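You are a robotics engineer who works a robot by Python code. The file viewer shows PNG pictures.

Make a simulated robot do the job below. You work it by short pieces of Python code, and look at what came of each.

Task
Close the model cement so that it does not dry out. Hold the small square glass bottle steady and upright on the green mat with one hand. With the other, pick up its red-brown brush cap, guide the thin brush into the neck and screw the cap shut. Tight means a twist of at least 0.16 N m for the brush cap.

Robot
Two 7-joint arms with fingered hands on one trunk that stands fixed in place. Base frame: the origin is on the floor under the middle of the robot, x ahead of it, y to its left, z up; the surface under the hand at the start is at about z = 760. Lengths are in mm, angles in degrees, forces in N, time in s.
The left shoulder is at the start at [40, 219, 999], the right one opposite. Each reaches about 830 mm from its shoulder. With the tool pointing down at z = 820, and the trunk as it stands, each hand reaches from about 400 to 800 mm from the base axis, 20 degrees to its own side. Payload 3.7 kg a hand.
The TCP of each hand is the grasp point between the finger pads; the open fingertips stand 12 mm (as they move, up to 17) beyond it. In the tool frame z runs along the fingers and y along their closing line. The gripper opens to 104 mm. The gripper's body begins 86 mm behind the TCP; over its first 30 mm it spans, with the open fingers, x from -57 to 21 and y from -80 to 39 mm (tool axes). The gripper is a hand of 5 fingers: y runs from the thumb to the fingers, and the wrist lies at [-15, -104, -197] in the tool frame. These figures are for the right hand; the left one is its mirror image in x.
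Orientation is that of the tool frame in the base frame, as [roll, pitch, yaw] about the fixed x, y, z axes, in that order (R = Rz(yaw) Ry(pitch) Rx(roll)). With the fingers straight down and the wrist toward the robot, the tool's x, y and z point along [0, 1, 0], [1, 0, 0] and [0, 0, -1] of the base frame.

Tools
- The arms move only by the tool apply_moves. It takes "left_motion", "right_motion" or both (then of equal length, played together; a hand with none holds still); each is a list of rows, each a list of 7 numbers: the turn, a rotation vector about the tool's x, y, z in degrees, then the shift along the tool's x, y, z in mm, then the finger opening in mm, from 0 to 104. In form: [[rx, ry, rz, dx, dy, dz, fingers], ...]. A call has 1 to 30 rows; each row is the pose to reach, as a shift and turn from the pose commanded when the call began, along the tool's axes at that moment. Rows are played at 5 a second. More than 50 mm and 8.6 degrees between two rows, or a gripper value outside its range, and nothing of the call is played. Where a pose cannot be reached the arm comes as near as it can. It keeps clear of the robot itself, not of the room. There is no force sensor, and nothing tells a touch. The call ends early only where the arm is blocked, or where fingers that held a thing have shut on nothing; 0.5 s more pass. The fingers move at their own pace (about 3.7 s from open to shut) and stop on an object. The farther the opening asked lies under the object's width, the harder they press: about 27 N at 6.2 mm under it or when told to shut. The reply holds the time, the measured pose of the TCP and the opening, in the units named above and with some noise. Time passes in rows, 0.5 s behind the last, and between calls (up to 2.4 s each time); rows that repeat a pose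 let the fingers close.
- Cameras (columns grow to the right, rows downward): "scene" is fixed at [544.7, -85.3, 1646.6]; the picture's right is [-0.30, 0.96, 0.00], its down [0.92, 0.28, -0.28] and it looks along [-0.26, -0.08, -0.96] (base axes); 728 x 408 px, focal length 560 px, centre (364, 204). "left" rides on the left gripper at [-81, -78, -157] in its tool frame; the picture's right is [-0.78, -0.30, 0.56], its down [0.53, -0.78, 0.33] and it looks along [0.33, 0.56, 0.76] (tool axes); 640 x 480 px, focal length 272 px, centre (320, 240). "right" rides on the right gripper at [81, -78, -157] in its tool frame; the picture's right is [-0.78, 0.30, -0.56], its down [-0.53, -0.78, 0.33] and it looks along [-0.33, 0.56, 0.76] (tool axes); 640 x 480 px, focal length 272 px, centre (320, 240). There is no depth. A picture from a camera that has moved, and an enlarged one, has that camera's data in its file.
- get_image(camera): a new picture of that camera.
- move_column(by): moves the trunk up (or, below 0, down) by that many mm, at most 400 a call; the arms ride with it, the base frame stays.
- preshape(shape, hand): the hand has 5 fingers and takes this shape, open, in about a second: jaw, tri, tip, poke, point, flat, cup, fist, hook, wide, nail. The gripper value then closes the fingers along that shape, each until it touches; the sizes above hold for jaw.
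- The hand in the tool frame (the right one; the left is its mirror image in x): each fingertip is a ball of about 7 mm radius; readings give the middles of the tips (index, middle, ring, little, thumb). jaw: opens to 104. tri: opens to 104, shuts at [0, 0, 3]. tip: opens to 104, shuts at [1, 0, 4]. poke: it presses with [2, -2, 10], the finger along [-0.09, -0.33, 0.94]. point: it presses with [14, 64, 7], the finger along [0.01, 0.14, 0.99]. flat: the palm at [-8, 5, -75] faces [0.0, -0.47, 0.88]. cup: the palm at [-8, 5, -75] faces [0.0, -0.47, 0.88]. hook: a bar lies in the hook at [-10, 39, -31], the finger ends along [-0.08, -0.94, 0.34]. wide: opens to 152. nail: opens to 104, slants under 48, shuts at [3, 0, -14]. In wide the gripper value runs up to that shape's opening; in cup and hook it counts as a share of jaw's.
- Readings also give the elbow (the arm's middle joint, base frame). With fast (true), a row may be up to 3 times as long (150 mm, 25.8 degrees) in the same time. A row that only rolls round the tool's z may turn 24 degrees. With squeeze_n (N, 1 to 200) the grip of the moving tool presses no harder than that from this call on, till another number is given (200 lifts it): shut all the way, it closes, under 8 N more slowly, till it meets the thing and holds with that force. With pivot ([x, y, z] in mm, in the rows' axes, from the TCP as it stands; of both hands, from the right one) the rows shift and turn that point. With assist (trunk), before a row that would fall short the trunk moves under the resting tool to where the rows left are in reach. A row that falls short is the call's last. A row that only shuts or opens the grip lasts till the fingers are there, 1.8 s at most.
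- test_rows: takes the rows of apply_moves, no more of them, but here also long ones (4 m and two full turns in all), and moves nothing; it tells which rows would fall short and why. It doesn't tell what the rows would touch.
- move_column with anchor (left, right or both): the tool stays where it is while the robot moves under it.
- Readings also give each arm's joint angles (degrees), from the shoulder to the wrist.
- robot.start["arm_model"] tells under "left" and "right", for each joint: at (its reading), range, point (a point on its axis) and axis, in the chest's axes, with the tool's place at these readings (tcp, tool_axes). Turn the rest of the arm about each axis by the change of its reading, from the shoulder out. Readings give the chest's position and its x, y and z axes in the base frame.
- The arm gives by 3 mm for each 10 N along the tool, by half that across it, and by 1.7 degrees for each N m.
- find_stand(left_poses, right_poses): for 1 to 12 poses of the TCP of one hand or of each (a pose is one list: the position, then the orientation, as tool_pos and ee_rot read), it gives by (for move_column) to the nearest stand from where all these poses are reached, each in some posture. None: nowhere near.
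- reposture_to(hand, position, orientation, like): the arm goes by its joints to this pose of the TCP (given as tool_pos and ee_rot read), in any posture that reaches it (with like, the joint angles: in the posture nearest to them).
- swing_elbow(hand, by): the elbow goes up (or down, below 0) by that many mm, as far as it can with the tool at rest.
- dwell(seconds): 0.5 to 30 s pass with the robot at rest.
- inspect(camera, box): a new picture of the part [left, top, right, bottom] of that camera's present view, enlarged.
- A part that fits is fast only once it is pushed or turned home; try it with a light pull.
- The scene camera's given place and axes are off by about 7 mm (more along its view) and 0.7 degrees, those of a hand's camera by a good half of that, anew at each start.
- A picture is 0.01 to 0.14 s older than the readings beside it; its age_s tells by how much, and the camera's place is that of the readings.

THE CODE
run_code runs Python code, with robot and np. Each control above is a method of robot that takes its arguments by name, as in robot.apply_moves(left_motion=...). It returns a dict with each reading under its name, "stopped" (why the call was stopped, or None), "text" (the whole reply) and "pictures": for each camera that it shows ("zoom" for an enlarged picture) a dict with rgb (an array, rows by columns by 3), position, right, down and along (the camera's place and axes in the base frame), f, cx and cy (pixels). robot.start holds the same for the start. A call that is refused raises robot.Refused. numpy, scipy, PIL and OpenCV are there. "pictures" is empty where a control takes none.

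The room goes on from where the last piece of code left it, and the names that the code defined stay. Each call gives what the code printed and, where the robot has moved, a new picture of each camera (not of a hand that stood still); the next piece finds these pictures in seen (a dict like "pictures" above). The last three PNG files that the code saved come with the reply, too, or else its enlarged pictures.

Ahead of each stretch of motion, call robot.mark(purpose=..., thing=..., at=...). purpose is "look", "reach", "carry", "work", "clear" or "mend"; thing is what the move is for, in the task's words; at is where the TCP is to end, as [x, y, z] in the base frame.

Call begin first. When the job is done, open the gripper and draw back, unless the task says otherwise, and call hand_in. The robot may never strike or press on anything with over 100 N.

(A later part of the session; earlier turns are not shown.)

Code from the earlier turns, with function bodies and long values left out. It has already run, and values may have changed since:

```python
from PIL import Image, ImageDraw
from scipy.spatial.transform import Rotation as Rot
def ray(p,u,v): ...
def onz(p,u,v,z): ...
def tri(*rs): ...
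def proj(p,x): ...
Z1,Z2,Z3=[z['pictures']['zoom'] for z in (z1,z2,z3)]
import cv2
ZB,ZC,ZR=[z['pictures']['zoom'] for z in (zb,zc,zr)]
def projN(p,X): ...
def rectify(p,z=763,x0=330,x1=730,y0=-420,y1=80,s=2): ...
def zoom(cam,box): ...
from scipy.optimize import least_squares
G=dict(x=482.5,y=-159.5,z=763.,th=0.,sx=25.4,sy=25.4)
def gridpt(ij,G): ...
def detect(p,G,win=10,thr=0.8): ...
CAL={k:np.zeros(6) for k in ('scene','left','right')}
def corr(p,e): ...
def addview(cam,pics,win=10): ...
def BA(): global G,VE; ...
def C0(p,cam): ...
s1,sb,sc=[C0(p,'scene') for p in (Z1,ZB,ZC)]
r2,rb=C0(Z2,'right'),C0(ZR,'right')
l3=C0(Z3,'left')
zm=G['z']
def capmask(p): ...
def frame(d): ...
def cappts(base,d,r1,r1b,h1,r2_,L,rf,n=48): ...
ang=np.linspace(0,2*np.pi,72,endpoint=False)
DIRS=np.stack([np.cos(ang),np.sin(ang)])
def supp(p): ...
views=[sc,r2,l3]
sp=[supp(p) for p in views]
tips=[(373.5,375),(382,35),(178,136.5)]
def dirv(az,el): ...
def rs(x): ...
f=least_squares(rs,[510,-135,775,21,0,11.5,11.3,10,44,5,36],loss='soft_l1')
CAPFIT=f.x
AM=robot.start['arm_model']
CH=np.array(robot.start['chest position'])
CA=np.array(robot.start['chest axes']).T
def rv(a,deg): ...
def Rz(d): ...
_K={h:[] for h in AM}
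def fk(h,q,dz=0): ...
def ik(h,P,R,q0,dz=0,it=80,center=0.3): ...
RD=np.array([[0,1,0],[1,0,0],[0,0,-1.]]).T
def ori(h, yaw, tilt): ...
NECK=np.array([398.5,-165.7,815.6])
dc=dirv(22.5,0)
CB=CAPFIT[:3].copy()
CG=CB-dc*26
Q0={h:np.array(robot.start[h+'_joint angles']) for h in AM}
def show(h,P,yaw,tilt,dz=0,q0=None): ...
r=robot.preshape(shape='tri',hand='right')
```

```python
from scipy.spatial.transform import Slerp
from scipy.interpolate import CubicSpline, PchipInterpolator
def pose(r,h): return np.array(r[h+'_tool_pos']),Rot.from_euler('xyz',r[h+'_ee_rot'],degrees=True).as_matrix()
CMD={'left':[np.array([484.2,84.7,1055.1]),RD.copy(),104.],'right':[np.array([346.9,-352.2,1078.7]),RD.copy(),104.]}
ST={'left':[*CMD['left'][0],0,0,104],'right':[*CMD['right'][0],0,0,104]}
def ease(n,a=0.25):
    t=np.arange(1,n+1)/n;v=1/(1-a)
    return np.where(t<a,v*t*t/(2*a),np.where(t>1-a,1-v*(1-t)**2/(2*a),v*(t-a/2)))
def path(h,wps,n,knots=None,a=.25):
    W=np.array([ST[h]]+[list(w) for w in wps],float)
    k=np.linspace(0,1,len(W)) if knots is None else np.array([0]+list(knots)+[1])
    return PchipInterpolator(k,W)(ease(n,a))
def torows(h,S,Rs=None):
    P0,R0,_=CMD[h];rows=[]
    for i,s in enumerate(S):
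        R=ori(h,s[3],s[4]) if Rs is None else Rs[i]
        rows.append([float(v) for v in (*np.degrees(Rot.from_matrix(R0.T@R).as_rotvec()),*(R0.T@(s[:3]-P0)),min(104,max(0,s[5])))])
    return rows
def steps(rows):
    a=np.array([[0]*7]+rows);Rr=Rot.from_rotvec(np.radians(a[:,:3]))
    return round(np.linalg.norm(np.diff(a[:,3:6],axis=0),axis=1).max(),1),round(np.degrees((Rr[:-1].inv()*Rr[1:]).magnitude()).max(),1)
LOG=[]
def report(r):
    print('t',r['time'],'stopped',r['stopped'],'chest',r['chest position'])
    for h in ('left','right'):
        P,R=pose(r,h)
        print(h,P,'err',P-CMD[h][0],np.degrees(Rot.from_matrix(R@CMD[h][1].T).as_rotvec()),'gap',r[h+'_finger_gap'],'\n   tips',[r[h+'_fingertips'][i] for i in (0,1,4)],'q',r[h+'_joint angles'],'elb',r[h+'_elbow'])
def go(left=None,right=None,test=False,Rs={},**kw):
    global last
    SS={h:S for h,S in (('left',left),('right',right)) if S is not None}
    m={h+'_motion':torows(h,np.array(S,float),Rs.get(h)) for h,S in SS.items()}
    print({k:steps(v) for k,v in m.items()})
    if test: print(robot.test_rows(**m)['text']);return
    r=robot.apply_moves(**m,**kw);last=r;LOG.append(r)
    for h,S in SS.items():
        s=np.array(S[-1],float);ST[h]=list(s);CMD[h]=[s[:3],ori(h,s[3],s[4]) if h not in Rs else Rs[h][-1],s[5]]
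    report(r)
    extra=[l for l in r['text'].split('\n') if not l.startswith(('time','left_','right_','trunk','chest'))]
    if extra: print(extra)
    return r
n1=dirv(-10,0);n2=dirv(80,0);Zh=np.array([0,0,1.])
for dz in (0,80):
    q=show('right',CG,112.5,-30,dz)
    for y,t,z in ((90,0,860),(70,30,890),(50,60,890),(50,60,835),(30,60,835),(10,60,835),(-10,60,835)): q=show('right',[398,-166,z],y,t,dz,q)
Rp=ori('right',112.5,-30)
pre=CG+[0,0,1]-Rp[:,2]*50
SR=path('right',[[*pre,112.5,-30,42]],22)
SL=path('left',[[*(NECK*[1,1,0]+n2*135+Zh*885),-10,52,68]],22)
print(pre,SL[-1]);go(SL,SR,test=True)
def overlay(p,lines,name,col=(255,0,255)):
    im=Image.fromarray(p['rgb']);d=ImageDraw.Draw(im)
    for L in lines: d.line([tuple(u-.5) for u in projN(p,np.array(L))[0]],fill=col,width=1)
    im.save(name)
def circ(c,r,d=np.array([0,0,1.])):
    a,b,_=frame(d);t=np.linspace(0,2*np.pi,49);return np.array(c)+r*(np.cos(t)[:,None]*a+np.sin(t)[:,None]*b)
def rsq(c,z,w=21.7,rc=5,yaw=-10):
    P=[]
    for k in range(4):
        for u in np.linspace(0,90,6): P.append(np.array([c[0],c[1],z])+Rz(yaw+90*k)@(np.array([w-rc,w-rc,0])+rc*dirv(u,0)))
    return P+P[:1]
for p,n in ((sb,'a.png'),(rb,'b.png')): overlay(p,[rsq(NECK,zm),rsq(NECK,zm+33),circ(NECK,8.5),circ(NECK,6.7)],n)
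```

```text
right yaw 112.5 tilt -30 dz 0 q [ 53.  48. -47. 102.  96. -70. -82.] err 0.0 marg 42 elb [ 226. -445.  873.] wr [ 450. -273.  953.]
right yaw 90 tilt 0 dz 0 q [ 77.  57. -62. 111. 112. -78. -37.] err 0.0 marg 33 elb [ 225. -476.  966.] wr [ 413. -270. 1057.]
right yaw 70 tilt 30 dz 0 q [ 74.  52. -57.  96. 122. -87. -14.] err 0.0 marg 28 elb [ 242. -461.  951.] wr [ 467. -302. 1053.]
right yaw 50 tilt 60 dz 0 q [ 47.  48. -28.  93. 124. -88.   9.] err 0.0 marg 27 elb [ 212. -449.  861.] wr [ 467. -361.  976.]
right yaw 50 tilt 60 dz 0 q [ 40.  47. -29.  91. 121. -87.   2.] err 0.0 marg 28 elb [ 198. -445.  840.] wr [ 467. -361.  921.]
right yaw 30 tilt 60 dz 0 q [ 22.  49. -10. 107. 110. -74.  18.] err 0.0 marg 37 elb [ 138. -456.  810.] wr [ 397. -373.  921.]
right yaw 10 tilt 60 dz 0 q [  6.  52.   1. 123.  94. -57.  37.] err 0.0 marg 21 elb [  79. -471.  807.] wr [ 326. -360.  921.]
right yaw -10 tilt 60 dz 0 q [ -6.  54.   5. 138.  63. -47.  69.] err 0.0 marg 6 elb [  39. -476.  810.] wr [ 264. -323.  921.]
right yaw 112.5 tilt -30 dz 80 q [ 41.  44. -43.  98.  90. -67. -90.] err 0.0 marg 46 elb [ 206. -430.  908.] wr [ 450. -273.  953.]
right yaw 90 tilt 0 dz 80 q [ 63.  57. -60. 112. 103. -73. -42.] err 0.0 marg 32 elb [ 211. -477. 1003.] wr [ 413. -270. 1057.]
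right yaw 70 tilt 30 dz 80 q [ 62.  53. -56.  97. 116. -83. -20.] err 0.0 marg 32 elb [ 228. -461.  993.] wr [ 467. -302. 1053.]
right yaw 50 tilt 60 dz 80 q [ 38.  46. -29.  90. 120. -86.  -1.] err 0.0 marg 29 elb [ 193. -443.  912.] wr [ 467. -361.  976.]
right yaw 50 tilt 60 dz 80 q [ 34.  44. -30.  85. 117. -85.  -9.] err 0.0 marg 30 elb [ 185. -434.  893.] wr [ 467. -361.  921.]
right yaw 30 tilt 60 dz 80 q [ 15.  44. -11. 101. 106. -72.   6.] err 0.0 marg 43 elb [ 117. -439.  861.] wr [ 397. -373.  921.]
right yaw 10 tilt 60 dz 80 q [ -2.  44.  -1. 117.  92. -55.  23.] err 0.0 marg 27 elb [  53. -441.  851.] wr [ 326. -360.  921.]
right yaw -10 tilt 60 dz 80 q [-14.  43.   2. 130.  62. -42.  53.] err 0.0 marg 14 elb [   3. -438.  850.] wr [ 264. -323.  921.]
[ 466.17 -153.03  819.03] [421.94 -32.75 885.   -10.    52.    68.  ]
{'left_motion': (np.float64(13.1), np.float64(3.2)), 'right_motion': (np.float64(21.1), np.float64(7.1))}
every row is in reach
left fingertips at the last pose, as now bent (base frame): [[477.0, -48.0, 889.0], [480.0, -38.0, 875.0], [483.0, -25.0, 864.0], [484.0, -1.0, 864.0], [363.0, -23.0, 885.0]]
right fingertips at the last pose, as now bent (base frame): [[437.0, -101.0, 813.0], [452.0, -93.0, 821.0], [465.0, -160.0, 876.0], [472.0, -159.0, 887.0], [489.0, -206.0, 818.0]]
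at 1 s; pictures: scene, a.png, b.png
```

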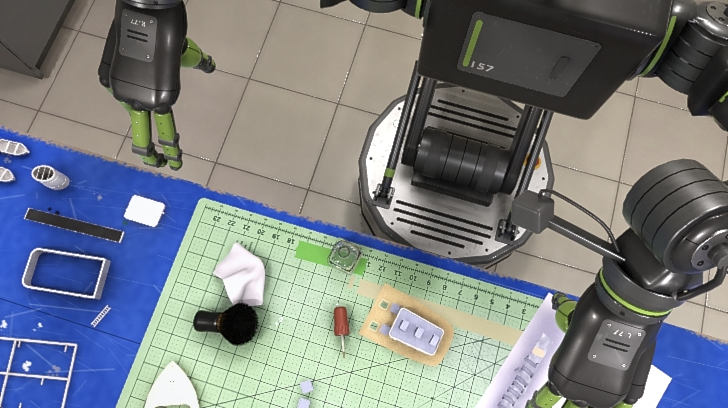

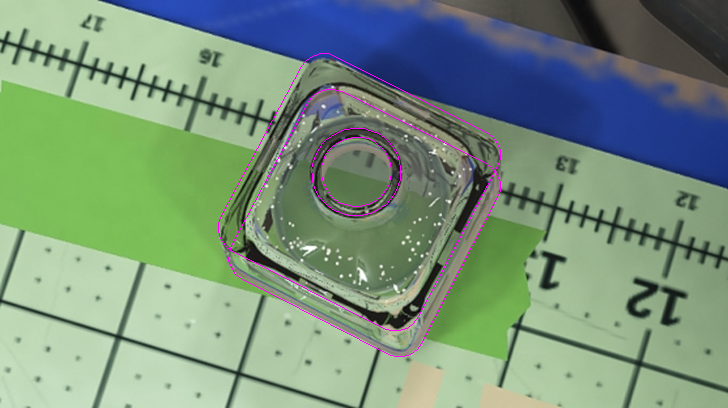

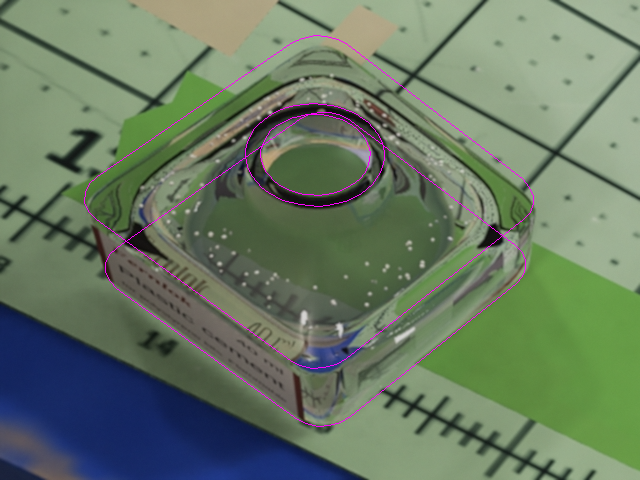

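```python
robot.mark(purpose='reach',thing='small square glass bottle',at=[422,-33,885])
robot.preshape(shape='tri',hand='left')
robot.mark(purpose='reach',thing='red-brown brush cap',at=[float(v) for v in pre])
SR=path('right',[[*pre,112.5,-30,40]],21)
SL=path('left',[[*(NECK*[1,1,0]+n2*135+Zh*885),-10,47,66]],21)
r=go(SL,SR)
```

```text
{'left_motion': (np.float64(13.7), np.float64(3.1)), 'right_motion': (np.float64(22.1), np.float64(7.4))}
t 7.2 stopped None chest [2.2, -0.6, 1001.7]
left [421.5 -31.3 887.3] err [-0.44  1.45  2.3 ] [0.13 0.18 0.08] gap 66.8 
   tips [[-9.3, 39.8, 3.8], [9.2, 39.3, 4.0], [0.4, -40.8, 3.3]] q [72.6, 41.5, -68.3, 125.8, 57.3, -55.2, 93.1] elb [282.4, 416.9, 936.3]
right [ 466.1 -151.6  819.6] err [-0.07  1.43  0.57] [ 0.12 -0.06 -0.15] gap 39.9 
   tips [[7.8, 26.6, 3.9], [-8.4, 26.9, 4.2], [-1.1, -28.1, 2.6]] q [64.9, 56.6, -58.2, 108.2, 105.4, -64.6, -78.8] elb [217.2, -476.6, 934.3]
["left joints allow a turn about the tool's z of: [30.0, -110.0]", "right joints allow a turn about the tool's z of: [150.0, -150.0]"]
at 7 s; pictures: scene, right, left
```

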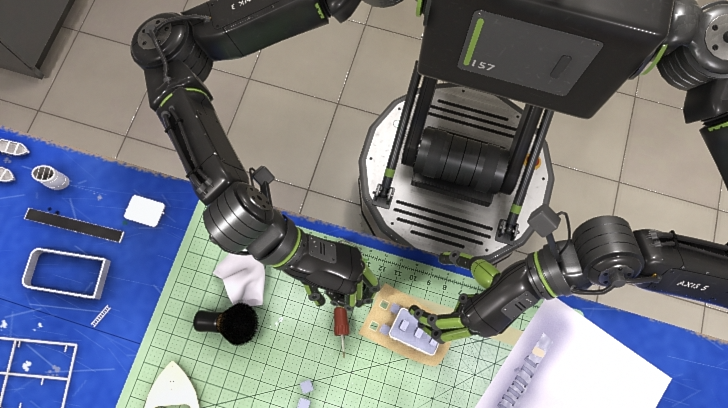

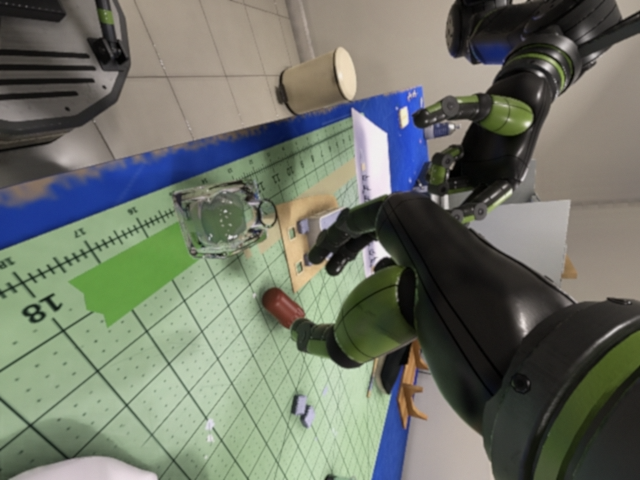

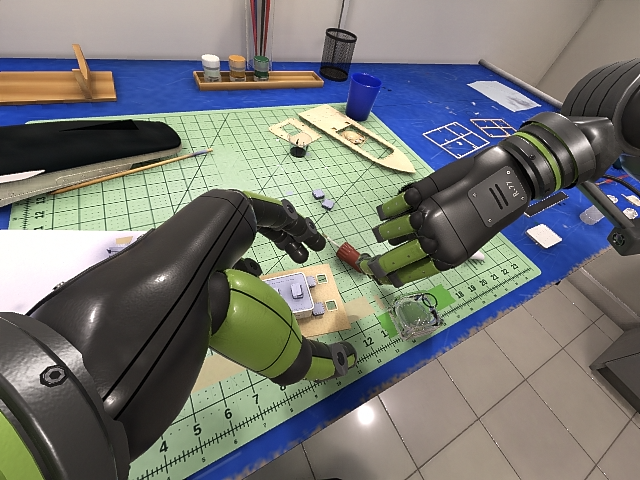

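```python
R1=[zoom('right',b) for b in ([0,240,320,480],[160,140,400,360],[200,320,413,480])]
L1=[zoom('left',b) for b in ([280,210,480,370],[170,100,420,260])]
g=robot.get_image(camera='right');print(g.keys(),g['text'])
for p in R1+L1: print(p['position'],p['along'])
addview('right',R1,6);addview('left',L1,6)
BA()
a=zoom('right',[150,160,370,340]);b=zoom('left',[315,220,475,350]);c=zoom('right',[380,60,600,240])
R1z,L1z,R1h=a,b,c
```

```text
dict_keys(['stopped', 'text', 'taken', 'pictures']) taken
[ 358.5 -281.5  915.2] [ 0.41  0.77 -0.49]
[ 358.5 -281.5  915.2] [ 0.41  0.77 -0.49]
[ 358.5 -281.5  915.2] [ 0.41  0.77 -0.49]
[ 354.5   40.4 1054.7] [ 0.49 -0.42 -0.77]
[ 354.5   40.4 1054.7] [ 0.49 -0.42 -0.77]
right [33, 20, 36]
left [10, 57]
scene 31 rms mm 0.03; scene 40 rms mm 0.03; scene 49 rms mm 0.03; scene 48 rms mm 0.03; right 49 rms mm 0.04; right 37 rms mm 0.04; right 72 rms mm 0.04; left 78 rms mm 0.02; left 28 rms mm 0.02; right 33 rms mm 0.03; right 20 rms mm 0.05; right 36 rms mm 0.03; left 10 rms mm 0.02; left 57 rms mm 0.02; 
 {'x': 486.946, 'y': -156.628, 'z': 762.045, 'th': 0.0, 'sx': 25.459, 'sy': 25.461} [0.37 0.4  0.66 0.1  0.03 0.03]
{'scene': array([-6.66, -0.2 ,  2.99, -0.13,  0.12,  0.24]), 'left': array([ 2.27, -1.67,  4.91,  0.12, -0.38,  0.21]), 'right': array([-0.21, -0.21, -4.44,  0.33,  0.33,  0.27])}
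[[-0.   -0.    0.   -0.    0.    0.  ]
 [-0.04  0.   -0.08 -0.02  0.05  0.02]
 [ 0.02 -0.05  0.01 -0.05 -0.02  0.02]
 [ 0.04 -0.01  0.04  0.05 -0.02  0.  ]
 [ 0.02  0.02  0.04  0.06 -0.02 -0.  ]]
at 7 s; pictures: 032_zoom.png, 033_zoom.png, 034_zoom.png
```

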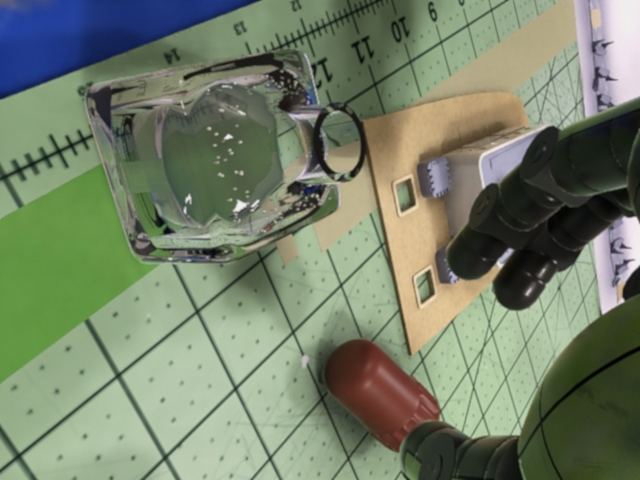

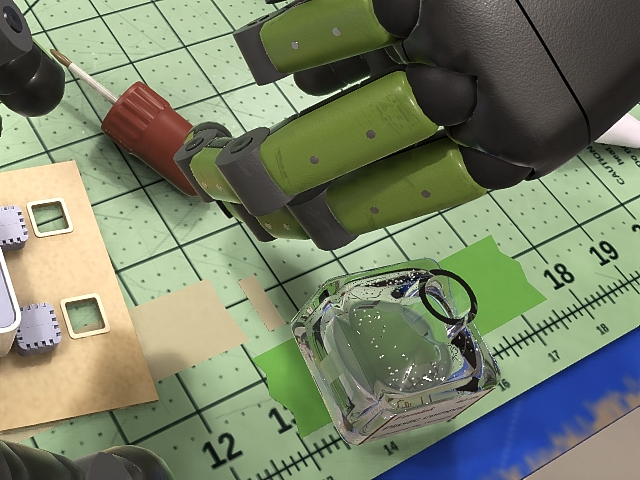

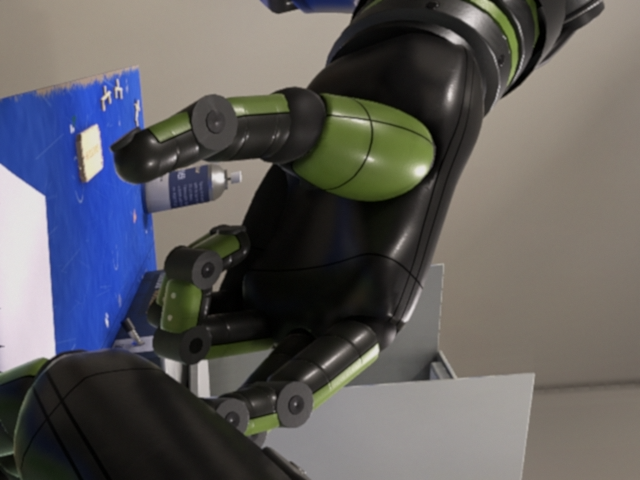

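```python
def Cc(p,cam): return corr(p,CAL[cam])
CAMT={'left':np.array([-81,-78,-157.]),'right':np.array([81,-78,-157.])}
CAMR={}
for h in CAMT:
    p=robot.start['pictures'][h];P,R=pose(robot.start,h);CAMR[h]=R.T@np.stack([p['right'],p['down'],p['along']],1);print(R.T@(p['position']-P))
def toolof(p,h):
    R=np.stack([p['right'],p['down'],p['along']],1)@CAMR[h].T;return p['position']-R@CAMT[h],R
print(toolof(R1z,'right')[0],toolof(L1z,'left')[0])
s1,sb,sc=[C0(p,'scene') for p in (Z1,ZB,ZC)];r2,rb=C0(Z2,'right'),C0(ZR,'right');l3=C0(Z3,'left')
ra,la,rh=Cc(R1z,'right'),Cc(L1z,'left'),Cc(R1h,'right')
NECK,e=tri(ray(sb,356.5,172.5),ray(rb,316,155),ray(ra,340,142),ray(la,447,297));print('neck',NECK,e)
views=[sc,r2,l3];f=least_squares(rs,CAPFIT,loss='soft_l1');CAPFIT=f.x;print(CAPFIT)
print('tip',tri(ray(sc,373.5,375),ray(r2,382,35),ray(l3,178,136.5),ray(la,50,49)))
zm=G['z']
PL,RL=toolof(L1z,'left');PR,RR=toolof(R1z,'right')
def ontool(p,uv,P,R,x):
    o,d=ray(p,*uv);o=R.T@(o-P);d=R.T@d;return o+d*(x-o[0])/d[0]
for n,uv,x in (('ring PIP',(193,343),22),('ring DIP',(207,268),20),('little low',(150,310),48),('idx PIP',(296,404),-20),('idx DIP',(232,418),-17),('idx MCP',(392,328),-14),('thumb IP',(215,120),-8),('thumb base',(425,150),-15)):
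    t=ontool(rh,uv,PL,RL,x);print(n,t,'rel world',RL@t)
print('right ring PIP',ontool(la,(258,50),PR,RR,-30))
```

```text
[ -81.12  -78.58 -158.6 ]
[  79.57  -77.21 -157.57]
[ 466.72 -152.51  820.59] [420.47 -30.91 887.77]
neck [ 399.2  -167.02  813.9 ] [0.1, 0.2, 0.1, 0.2]
[ 514.24 -135.27  773.55   22.24   -0.69   10.78   11.45    9.76   41.93
    6.36   34.94]
tip (array([ 546.38, -122.  ,  773.53]), [0.2, 0.4, 0.1, 0.2])
ring PIP [ 22.    25.87 -32.18] rel world [32.16 33.46  5.92]
ring DIP [ 20.    -0.53 -38.43] rel world [ 6.73 41.15 11.77]
little low [ 48.    13.71 -35.24] rel world [ 23.58  55.32 -10.87]
idx PIP [-20.    45.49 -34.57] rel world [46.95  3.42 38.06]
idx DIP [-17.    45.18 -10.74] rel world [ 43.92 -11.59  19.54]
idx MCP [-14.    30.09 -85.97] rel world [39.09 46.98 68.98]
thumb IP [ -8.   -46.22 -17.53] rel world [-44.19  15.15  18.04]
thumb base [-15.   -27.08 -98.12] rel world [-15.78  64.89  78.28]
right ring PIP [-30.    23.33 -29.12]
at 7 s; pictures: none, as the robot has not moved
```

```python
dc=dirv(22.3,0);CB=CAPFIT[:3].copy();CG=CB-dc*29.5;CG[2]=776.8;CG[1]-=0.7
robot.mark(purpose='reach',thing='red-brown brush cap',at=[float(v) for v in CG])
r=go(right=path('right',[[*CG,112.4,-30,32]],6,a=.35))
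a=zoom('right',[260,215,400,320]);b=zoom('left',[305,205,425,295])
print(toolof(a,'right')[0])
```

```text
{'right_motion': (np.float64(12.1), np.float64(0.0))}
t 8.7 stopped None chest [2.3, -0.6, 1001.8]
left [421.4 -31.4 887.3] err [-0.54  1.35  2.3 ] [0.13 0.18 0.08] gap 66.8 
   tips [[-9.3, 39.8, 3.8], [9.2, 39.3, 4.0], [0.4, -40.8, 3.3]] q [72.6, 41.5, -68.2, 125.8, 57.3, -55.2, 93.1] elb [282.4, 416.9, 936.3]
right [ 486.5 -146.   778.3] err [-0.45  1.17  1.5 ] [ 0.2  -0.03  0.1 ] gap 33.9 
   tips [[8.1, 23.0, 4.2], [-9.0, 23.6, 4.0], [0.3, -24.4, 3.5]] q [61.2, 53.0, -59.8, 102.8, 102.7, -62.0, -83.6] elb [224.9, -462.4, 913.5]
["right joints allow a turn about the tool's z of: [180.0, -190.0]"]
[ 487.46 -145.61  778.88]
at 9 s; pictures: scene, right, 036_zoom.png, 037_zoom.png
```

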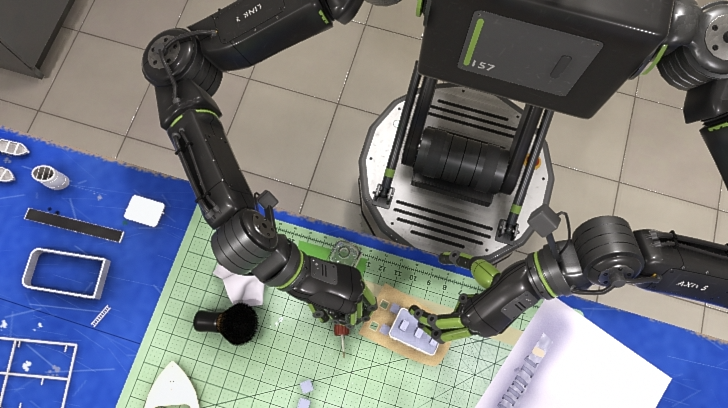

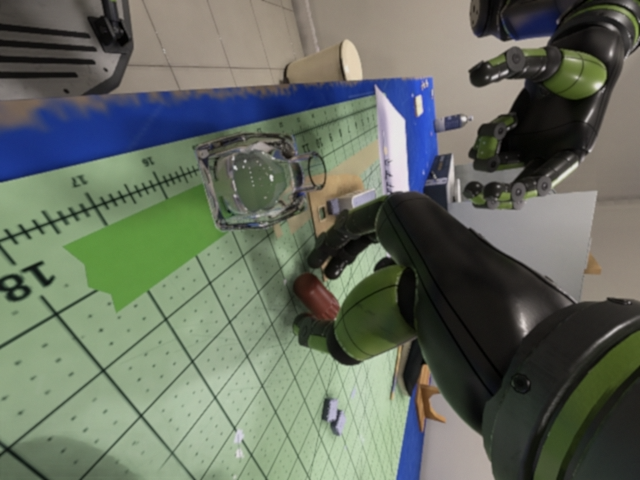

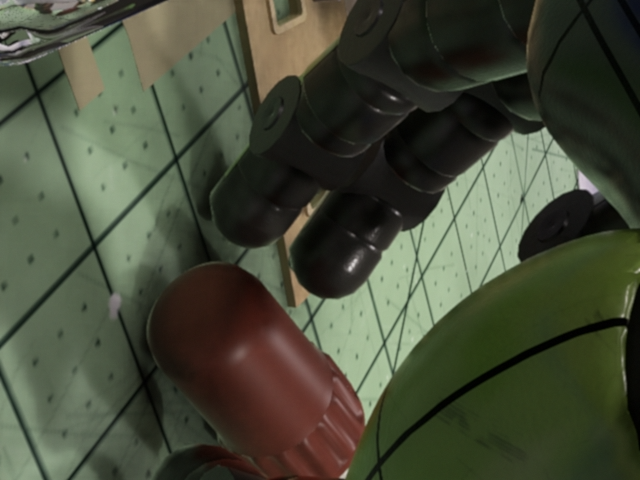

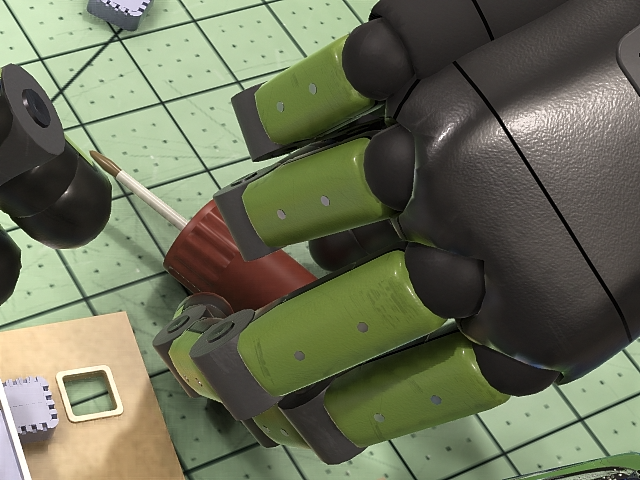

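```python
CG2=CG+[0,-.2,-1.0]
r=go(right=[[*CG2,112.4,-30,26],[*CG2,112.4,-30,0]],squeeze_n=14)
a=zoom('right',[260,225,400,330]);b=zoom('left',[305,205,425,295])
print(toolof(a,'right')[0])
```

```text
{'right_motion': (np.float64(1.0), np.float64(0.0))}
t 9.9 stopped None chest [1.7, -0.3, 1001.8]
left [421.3 -31.1 887.4] err [-0.64  1.65  2.4 ] [0.11 0.05 0.13] gap 66.8 
   tips [[-9.3, 39.8, 3.8], [9.2, 39.3, 4.0], [0.4, -40.8, 3.3]] q [72.6, 41.5, -68.3, 125.7, 57.4, -55.1, 93.0] elb [282.4, 416.9, 936.3]
right [ 486.8 -145.4  778.3] err [-0.15  1.97  2.5 ] [ 0.4  -0.05  0.  ] gap 22.0 
   tips [[7.9, 17.8, 3.3], [-8.5, 16.0, 3.2], [0.4, -11.5, 1.2]] q [61.0, 52.9, -59.8, 102.7, 102.7, -61.9, -83.6] elb [225.9, -464.0, 912.7]
["right joints allow a turn about the tool's z of: [180.0, -190.0]"]
[ 486.63 -145.84  778.58]
at 10 s; pictures: scene, right, 040_zoom.png, 041_zoom.png
```

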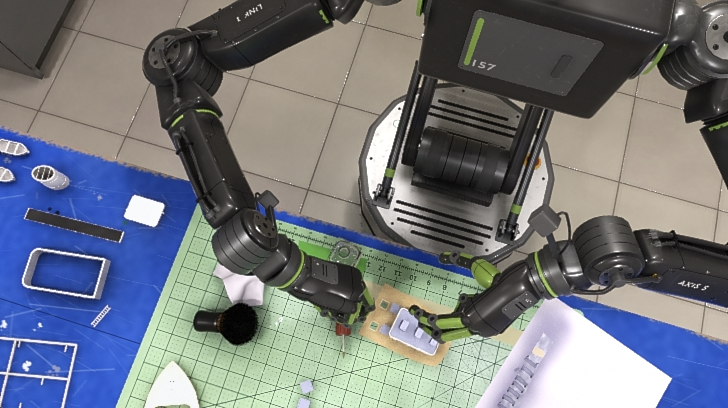

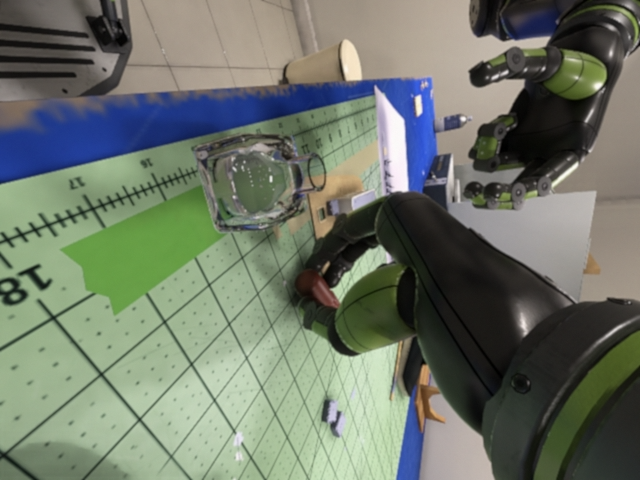

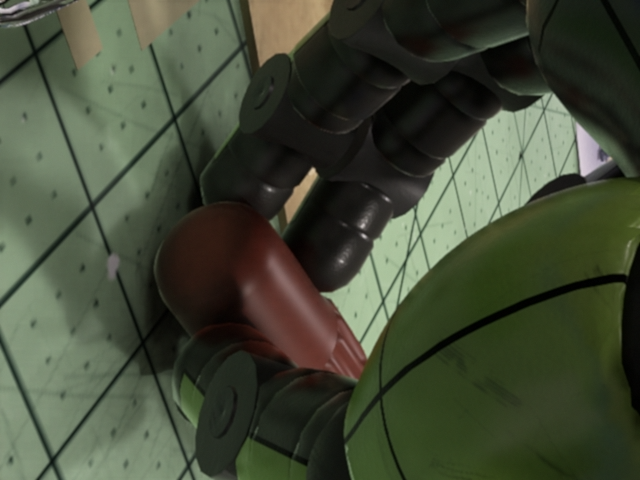

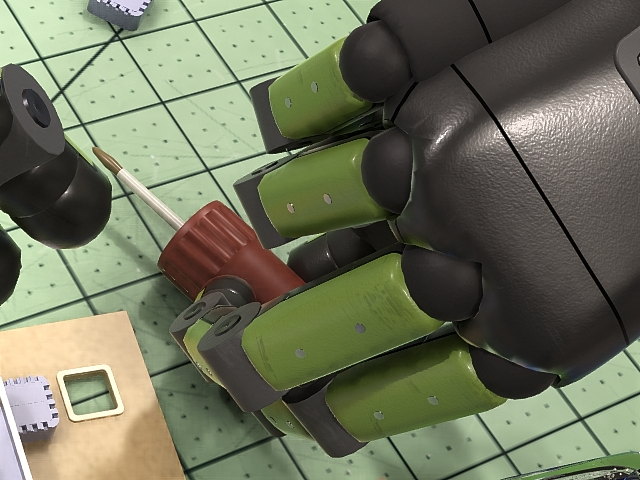

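```python
print(last['right_fingertips'],LOG[-2]['right_fingertips'])
robot.mark(purpose='carry',thing='red-brown brush cap',at=[399,-167,905])
r=go(right=path('right',[[*(CG2+[0,0,45]),112.4,-30,0]],5,a=.4))
print(last['right_fingertips'])
a=zoom('right',[260,225,400,330]);b=zoom('left',[305,180,445,285]);c=zoom('scene',[290,285,390,375])
```

```text
[[7.9, 17.8, 3.3], [-8.5, 16.0, 3.2], [-25.2, -6.7, -62.9], [-36.1, -8.1, -67.5], [0.4, -11.5, 1.2]] [[8.1, 23.0, 4.2], [-9.0, 23.6, 4.0], [-24.6, -7.3, -54.9], [-37.3, -7.1, -61.3], [0.3, -24.4, 3.5]]
{'right_motion': (np.float64(15.0), np.float64(0.0))}
t 11.4 stopped None chest [2.3, -0.6, 1001.7]
left [421.5 -31.3 887.3] err [-0.44  1.45  2.3 ] [0.13 0.18 0.08] gap 66.8 
   tips [[-9.3, 39.8, 3.8], [9.2, 39.3, 4.0], [0.4, -40.8, 3.3]] q [72.6, 41.5, -68.2, 125.8, 57.3, -55.2, 93.1] elb [282.4, 416.9, 936.3]
right [ 486.3 -144.3  822.3] err [-0.65  3.07  1.5 ] [ 0.2  -0.03  0.1 ] gap 16.0 
   tips [[8.6, 17.0, 3.3], [-8.9, 14.7, 4.0], [1.3, -13.5, 2.2]] q [65.6, 52.7, -57.6, 103.6, 104.3, -66.4, -79.5] elb [229.8, -460.4, 927.1]
["right joints allow a turn about the tool's z of: [170.0, -140.0]"]
[[8.6, 17.0, 3.3], [-8.9, 14.7, 4.0], [-24.8, -4.6, -64.9], [-37.2, -5.6, -70.8], [1.3, -13.5, 2.2]]
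at 11 s; pictures: scene, right, 044_zoom.png, 045_zoom.png, 046_zoom.png
```

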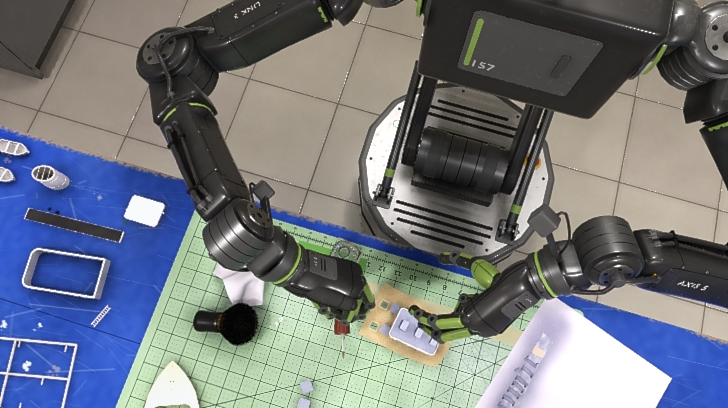

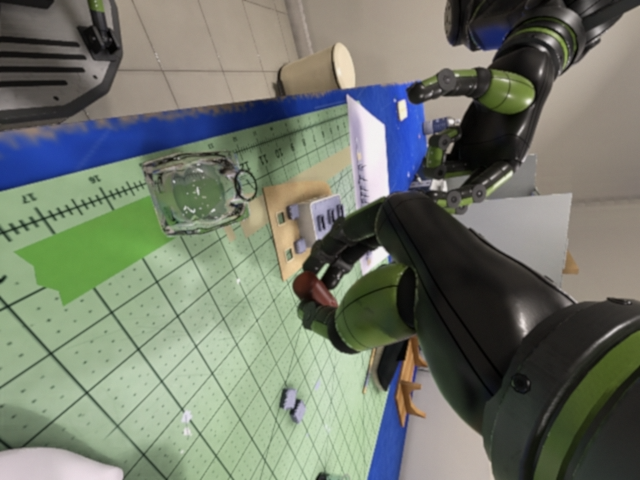

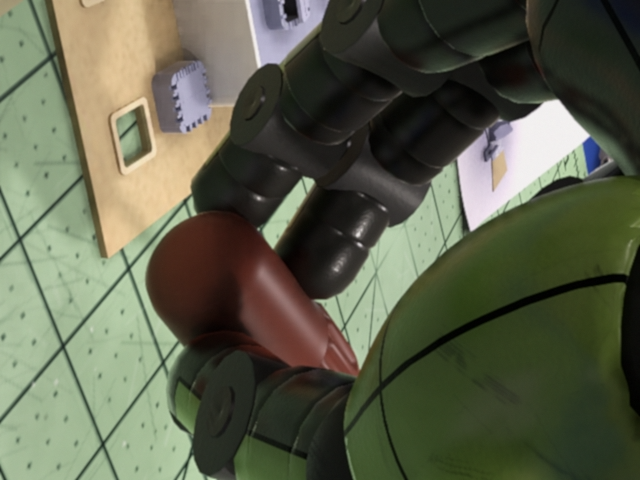

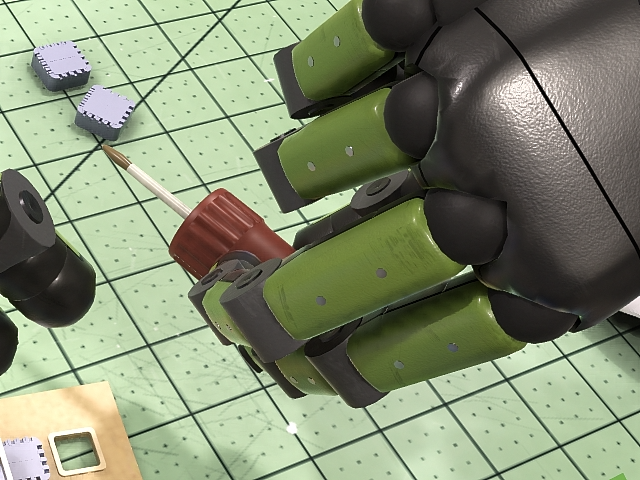

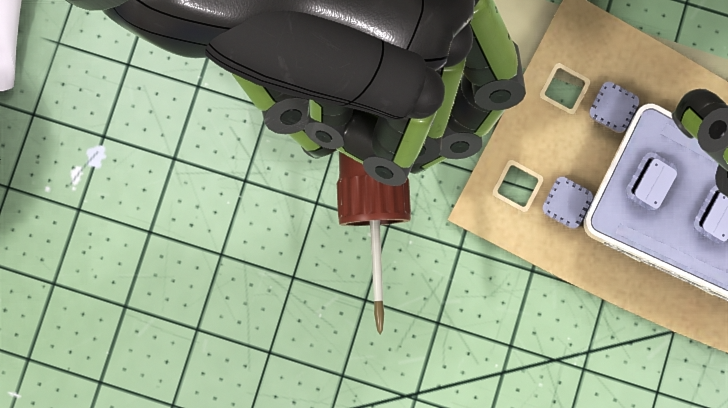

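```python
from scipy.spatial import ConvexHull
def regist(p,cam,extra=(),win=5):
    # camera pose refined on the mat grid of this picture (and others from the same stand)
    q=Cc(p,cam);obs=[(Cc(e,cam),detect(Cc(e,cam),G,win)) for e in (p,*extra)];obs=[o for o in obs if len(o[1])]
    if not obs: return q
    def res(x):
        out=[x/np.array([.6,.6,.6,.15,.15,.15])]
        for e,d in obs:
            uv,z=projN(corr(e,x),gridpt(d[:,:2],G));w=((uv-d[:,2:])*z[:,None]/e['f']).ravel()/.1;out.append(np.sign(w)*np.sqrt(np.log1p(w**2)))
        return np.concatenate(out)
    x=least_squares(res,np.zeros(6)).x;print('reg',cam,sum(len(d) for e,d in obs),x);return corr(q,x)
def edgepts(p,bright=70,polys=None):
    a=p['rgb'].astype(float);a=cv2.GaussianBlur(a,(0,0),.7)
    m=(((a[...,0]-a[...,1])>12)&(a[...,0]>1.3*a[...,1])).astype('u1')&cv2.dilate(capmask(p),np.ones((5,5),'u1'))
    cs,_=cv2.findContours(m,cv2.RETR_EXTERNAL,cv2.CHAIN_APPROX_NONE);c=max(cs,key=len)[:,0].astype(float)
    t=np.roll(c,-4,0)-np.roll(c,4,0);n=np.stack([-t[:,1],t[:,0]],1);n/=np.linalg.norm(n,axis=1,keepdims=True)+1e-9
    H,W=m.shape;o=np.clip((c+5*n).round().astype(int),0,[W-1,H-1]);col=a[o[:,1],o[:,0]]
    ok=(col[:,1]>bright)&(col[:,2]>.62*col[:,1])
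    return (c+.5+n*.9)[ok][::2]
def hulld(P,pts):
    e=ConvexHull(P).equations;return (pts@e[:,:2].T+e[:,2]).max(1)
PROF1=[(11.05,0),(11.2,1),(11.2,14.3),(10.6,15.2)]
PROF2=[(10.45,15)]+[(9.76-6.36+6.36*np.cos(u),41.93-6.36+6.36*np.sin(u)) for u in np.linspace(0,np.pi/2,7)]
def body(base,d,prof): return np.concatenate([circ(base-d*h,r,d)[:-1] for r,h in prof])
def capfit(obs,base0,d0,names=None):
    a_,b_,d0=frame(d0)
    def un(x): d=d0+a_*x[3]+b_*x[4];return base0+x[:3],d/np.linalg.norm(d)
    def res(x):
        base,d=un(x);B1,B2=body(base,d,PROF1),body(base,d,PROF2);out=[x[:3]/20]
        for p,E,pts in obs:
            k=np.linalg.norm(base-p['position'])/p['f']/.2
            if E is not None and len(E): out.append(np.minimum(hulld(projN(p,B1)[0],E),hulld(projN(p,B2)[0],E))*k*min(1,np.sqrt(12/len(E))))
            for s,uv in pts: out.append((proj(p,base+d*s)-uv)*k)
        return np.concatenate(out)
    f=least_squares(res,np.zeros(5),loss='soft_l1',x_scale=[1,1,1,.02,.02]);base,d=un(f.x)
    print('cap base',base,'d',d.round(4).tolist(),'cost %.1f'%f.cost)
    if names:
        for (p,E,pts),n in zip(obs,names):
            im=Image.fromarray(p['rgb']);dr=ImageDraw.Draw(im)
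            for pr in (PROF1,PROF2):
                U=projN(p,body(base,d,pr))[0];v=ConvexHull(U).vertices;dr.line([tuple(U[i]-.5) for i in list(v)+[v[0]]],fill=(0,255,255))
            dr.line([tuple(proj(p,base+d*s)-.5) for s in (0,34.94)],fill=(0,0,255))
            if E is not None:
                for e in E: dr.point(tuple(e-.5),fill=(255,255,0))
            im.save(n)
    return base,d
pa,pb,pc=regist(a,'right',[zoom('right',[0,240,320,480])]),regist(b,'left',[zoom('left',[170,100,420,260])]),regist(c,'scene')
obs=[(pa,edgepts(pa),[]),(pb,edgepts(pb),[(34.94,(101,144)),(24.7,(128,167))]),(pc,edgepts(pc),[(34.94,(380.5,334)),(24.7,(378.7,301))])]
base,d=capfit(obs,CB+[0,0,45],dc,['a.png','b.png','c.png'])
P,R=pose(last,'right');capT=R.T@(base-P);capD=R.T@d;print(capT,capD)
```

```text
reg right 43 [-0.33  0.74 -0.23 -0.01  0.01  0.05]
reg left 64 [ 0.01  0.09 -0.05  0.07 -0.02  0.01]
reg scene 18 [ 0.   -0.02 -0.12  0.    0.    0.  ]
cap base [ 514.33 -133.27  815.08] d [0.9383, 0.3454, 0.0146] cost 325.5
[-22.43  -0.56  21.34] [-0.87 -0.04  0.49]
at 11 s; pictures: a.png, b.png, c.png
```

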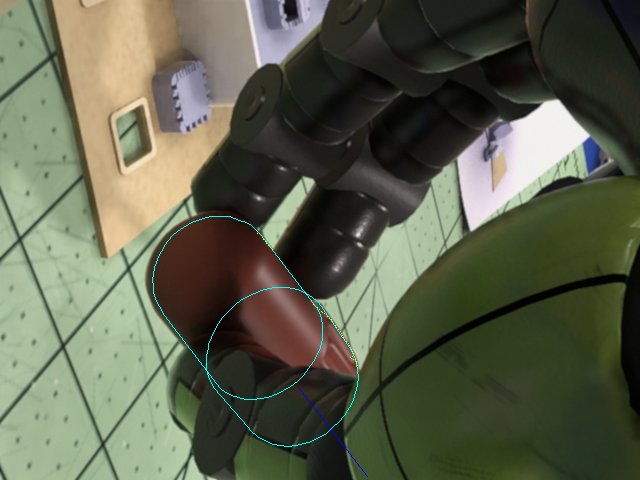

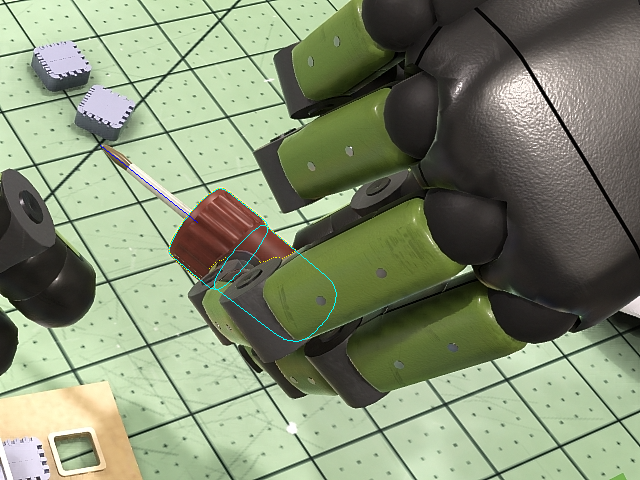

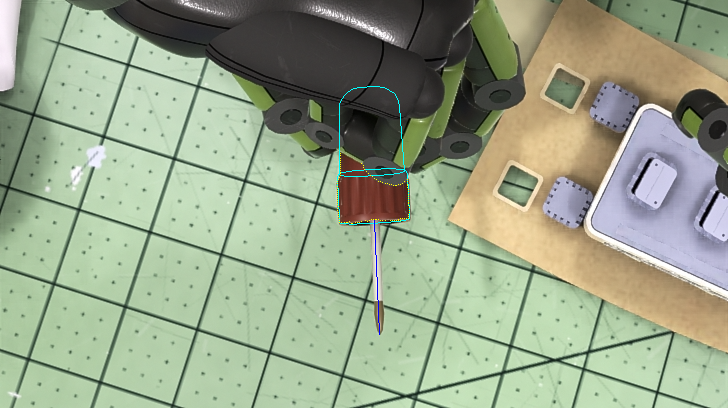

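```python
def edgepts(p,bright=55):
    a=p['rgb'].astype(float);a=cv2.GaussianBlur(a,(0,0),.7)
    m=(((a[...,0]-a[...,1])>10)&(a[...,0]>1.35*a[...,1])&(a[...,2]>.62*a[...,1])).astype('u1')
    m=cv2.morphologyEx(m,cv2.MORPH_OPEN,np.ones((3,3),'u1'))
    cs,_=cv2.findContours(m,cv2.RETR_EXTERNAL,cv2.CHAIN_APPROX_NONE);out=[]
    for c in cs:
        if cv2.contourArea(c)<500: continue
        c=c[:,0].astype(float)
        t=np.roll(c,-4,0)-np.roll(c,4,0);n=np.stack([-t[:,1],t[:,0]],1);n/=np.linalg.norm(n,axis=1,keepdims=True)+1e-9
        H,W=m.shape;o=np.clip((c+5*n).round().astype(int),0,[W-1,H-1]);col=a[o[:,1],o[:,0]]
        ok=(col[:,1]>bright)&(col[:,1]>col[:,0]+6)&(col[:,2]>.62*col[:,1])
        out.append((c+.5+n*.7)[ok][::2])
    return np.concatenate(out) if out else np.zeros((0,2))
Ea=np.r_[edgepts(pa),[[146,275],[160,237],[158,312],[190,215],[225,212],[275,250],[172,332]]]
obs=[(pa,Ea,[]),(pb,edgepts(pb),[(34.94,(101,144)),(24.7,(128,167))]),(pc,edgepts(pc),[(34.94,(380.5,334)),(24.7,(378.7,301))])]
base,d=capfit(obs,CB+[0,0,45],dc)
P,R=pose(last,'right');capT=R.T@(base-P);capD=R.T@d;print(capT,capD.round(3).tolist())
for n,u1,u2 in (('little PIP',(323,135),(292,47)),('ring PIP',(384,171),(277,141))):
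    X,e=tri(ray(pc,*u1),ray(pb,*u2));print(n,R.T@(X-P),e)
def align(a,b):
    v=np.cross(a,b);return Rot.from_rotvec(v/np.linalg.norm(v)*np.arctan2(np.linalg.norm(v),a@b)).as_matrix()
Rn=ori('right',55,60);Rins=align(Rn@capD,-Zh)@Rn;dR=Rot.from_matrix(Rn.T@Rins).as_rotvec()
Pins=NECK+[0,0,35+16]-Rins@capT;print(Pins,np.degrees(dR))
n=20
SR=path('right',[[455,-160,880,84,15,0],[*Pins,55,60,0]],n);e_=ease(n)
RsR=[ori('right',s[3],s[4])@Rot.from_rotvec(dR*u).as_matrix() for s,u in zip(SR,e_)]
HOLD=NECK*[1,1,0]+n2*5+Zh*(zm+21)-[-.5,1.4,2.3]
SL=path('left',[[*(np.array(ST['left'][:3])*.8+HOLD*.2),-10,48,66],[*HOLD,-10,50,62]],n,knots=[.5])
for s,Rr,l in list(zip(SR,RsR,SL))[::2]: print('tip',s[:3]+Rr@(capT+35*capD),'R idx PIP',s[:3]+Rr@[12,40,-30],'L idx',l[:3]+ori('left',l[3],l[4])@[-9,40,4])
go(SL,SR,test=True,Rs={'right':RsR})
```

```text
cap base [ 514.04 -133.3   815.18] d [0.9393, 0.3415, 0.0322] cost 56.4
[-22.24  -0.47  21.12] [-0.88, -0.044, 0.473]
little PIP [-42.67  -7.42 -40.65] [10.2, 10.2]
ring PIP [-33.93   4.91 -23.26] [0.3, 0.3]
[ 405.35 -172.34  894.48] [-1.26  1.75 -2.18]
tip [ 547.37 -125.11  815.1 ] R idx PIP [ 448.29 -119.91  842.14] L idx [459.76 -48.63 888.85]
tip [ 545.03 -129.81  818.15] R idx PIP [ 448.83 -118.79  852.77] L idx [459.68 -49.13 888.46]
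tip [ 537.79 -139.41  823.54] R idx PIP [ 450.16 -117.2   872.55] L idx [459.16 -52.29 885.96]
tip [ 524.13 -150.96  828.29] R idx PIP [ 452.19 -116.8   893.34] L idx [457.98 -59.51 880.23]
tip [ 505.94 -160.85  829.92] R idx PIP [ 454.27 -118.57  908.13] L idx [456.39 -69.26 872.49]
tip [ 484.11 -168.05  828.22] R idx PIP [ 455.82 -122.79  916.12] L idx [454.35 -81.75 862.56]
tip [ 459.16 -171.82  827.44] R idx PIP [ 455.46 -129.51  921.09] L idx [ 450.76 -103.69  845.11]
tip [ 432.52 -171.88  828.02] R idx PIP [ 452.55 -138.54  923.21] L idx [ 445.83 -133.89  821.09]
tip [ 411.03 -169.34  829.14] R idx PIP [ 448.07 -147.15  922.46] L idx [ 441.2  -162.19  798.57]
tip [ 400.5  -167.31  829.81] R idx PIP [ 445.07 -151.82  921.18] L idx [ 438.74 -177.25  786.59]
{'left_motion': (np.float64(20.6), np.float64(0.3)), 'right_motion': (np.float64(10.1), np.float64(7.2))}
every row is in reach
left fingertips at the last pose, as now bent (base frame): [[438.0, -178.0, 786.0], [440.0, -167.0, 772.0], [403.0, -104.0, 798.0], [404.0, -91.0, 794.0], [359.0, -158.0, 780.0]]
right fingertips at the last pose, as now bent (base frame): [[408.0, -153.0, 902.0], [414.0, -159.0, 886.0], [459.0, -214.0, 904.0], [467.0, -222.0, 896.0], [395.0, -180.0, 895.0]]
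at 11 s; pictures: scene
```

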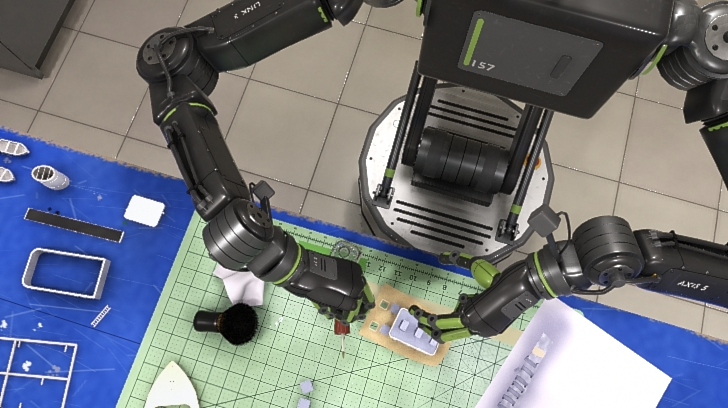

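```python
print(ontool(pb,(292,47),P,R,-50),ontool(pb,(292,47),P,R,-47))
Rn=ori('right',43,60);Rins=align(Rn@capD,-Zh)@Rn;dR=Rot.from_matrix(Rn.T@Rins).as_rotvec()
Pins=NECK+[0,0,35+15]-Rins@capT-[0,1,1.5]
n=20
SR=path('right',[[455,-162,881,78,15,0],[*Pins,43,60,0]],n);e_=ease(n)
RsR=[ori('right',s[3],s[4])@Rot.from_rotvec(dR*u).as_matrix() for s,u in zip(SR,e_)]
HOLD=NECK*[1,1,0]+n2*5+Zh*(zm+22.5)-[-.5,1.4,2.0]
SL=path('left',[[*(np.array(ST['left'][:3])*.8+HOLD*.2),-10,48,66],[*HOLD,-10,50,62]],n,knots=[.5])
robot.mark(purpose='reach',thing='small square glass bottle',at=[float(v) for v in HOLD])
r=go(SL,SR,Rs={'right':RsR})
a=zoom('right',[270,225,470,375]);b=zoom('left',[250,170,510,365]);c=zoom('scene',[290,215,410,305])
```

```text
[-50.    -5.13 -33.63] [-47.   -36.23  -6.97]
{'left_motion': (np.float64(20.5), np.float64(0.3)), 'right_motion': (np.float64(10.4), np.float64(7.7))}
t 15.8 stopped None chest [2.6, -1.6, 1003.4]
left [ 399.3 -162.5  782.7] err [-1.27  1.    0.15] [ 0.28 -0.12 -0.12] gap 63.7 
   tips [[-7.8, 38.0, 3.8], [9.8, 37.9, 3.8], [0.4, -39.6, 3.0]] q [57.5, 18.6, -77.1, 114.5, 26.6, -54.7, 104.2] elb [299.4, 302.1, 842.4]
right [ 402.9 -174.4  894.1] err [-1.21  0.1   2.12] [-0.11  0.3   0.3 ] gap 15.9 
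   tips [[8.6, 17.0, 3.3], [-8.8, 14.5, 4.2], [1.3, -13.5, 2.2]] q [62.2, 64.2, -58.9, 95.9, 143.3, -68.7, -3.3] elb [182.3, -497.7, 936.0]
["left joints allow a turn about the tool's z of: [360.0, -110.0]", "right joints allow a turn about the tool's z of: [160.0, -90.0]"]
at 16 s; pictures: scene, right, left, 053_zoom.png, 054_zoom.png, 055_zoom.png
```

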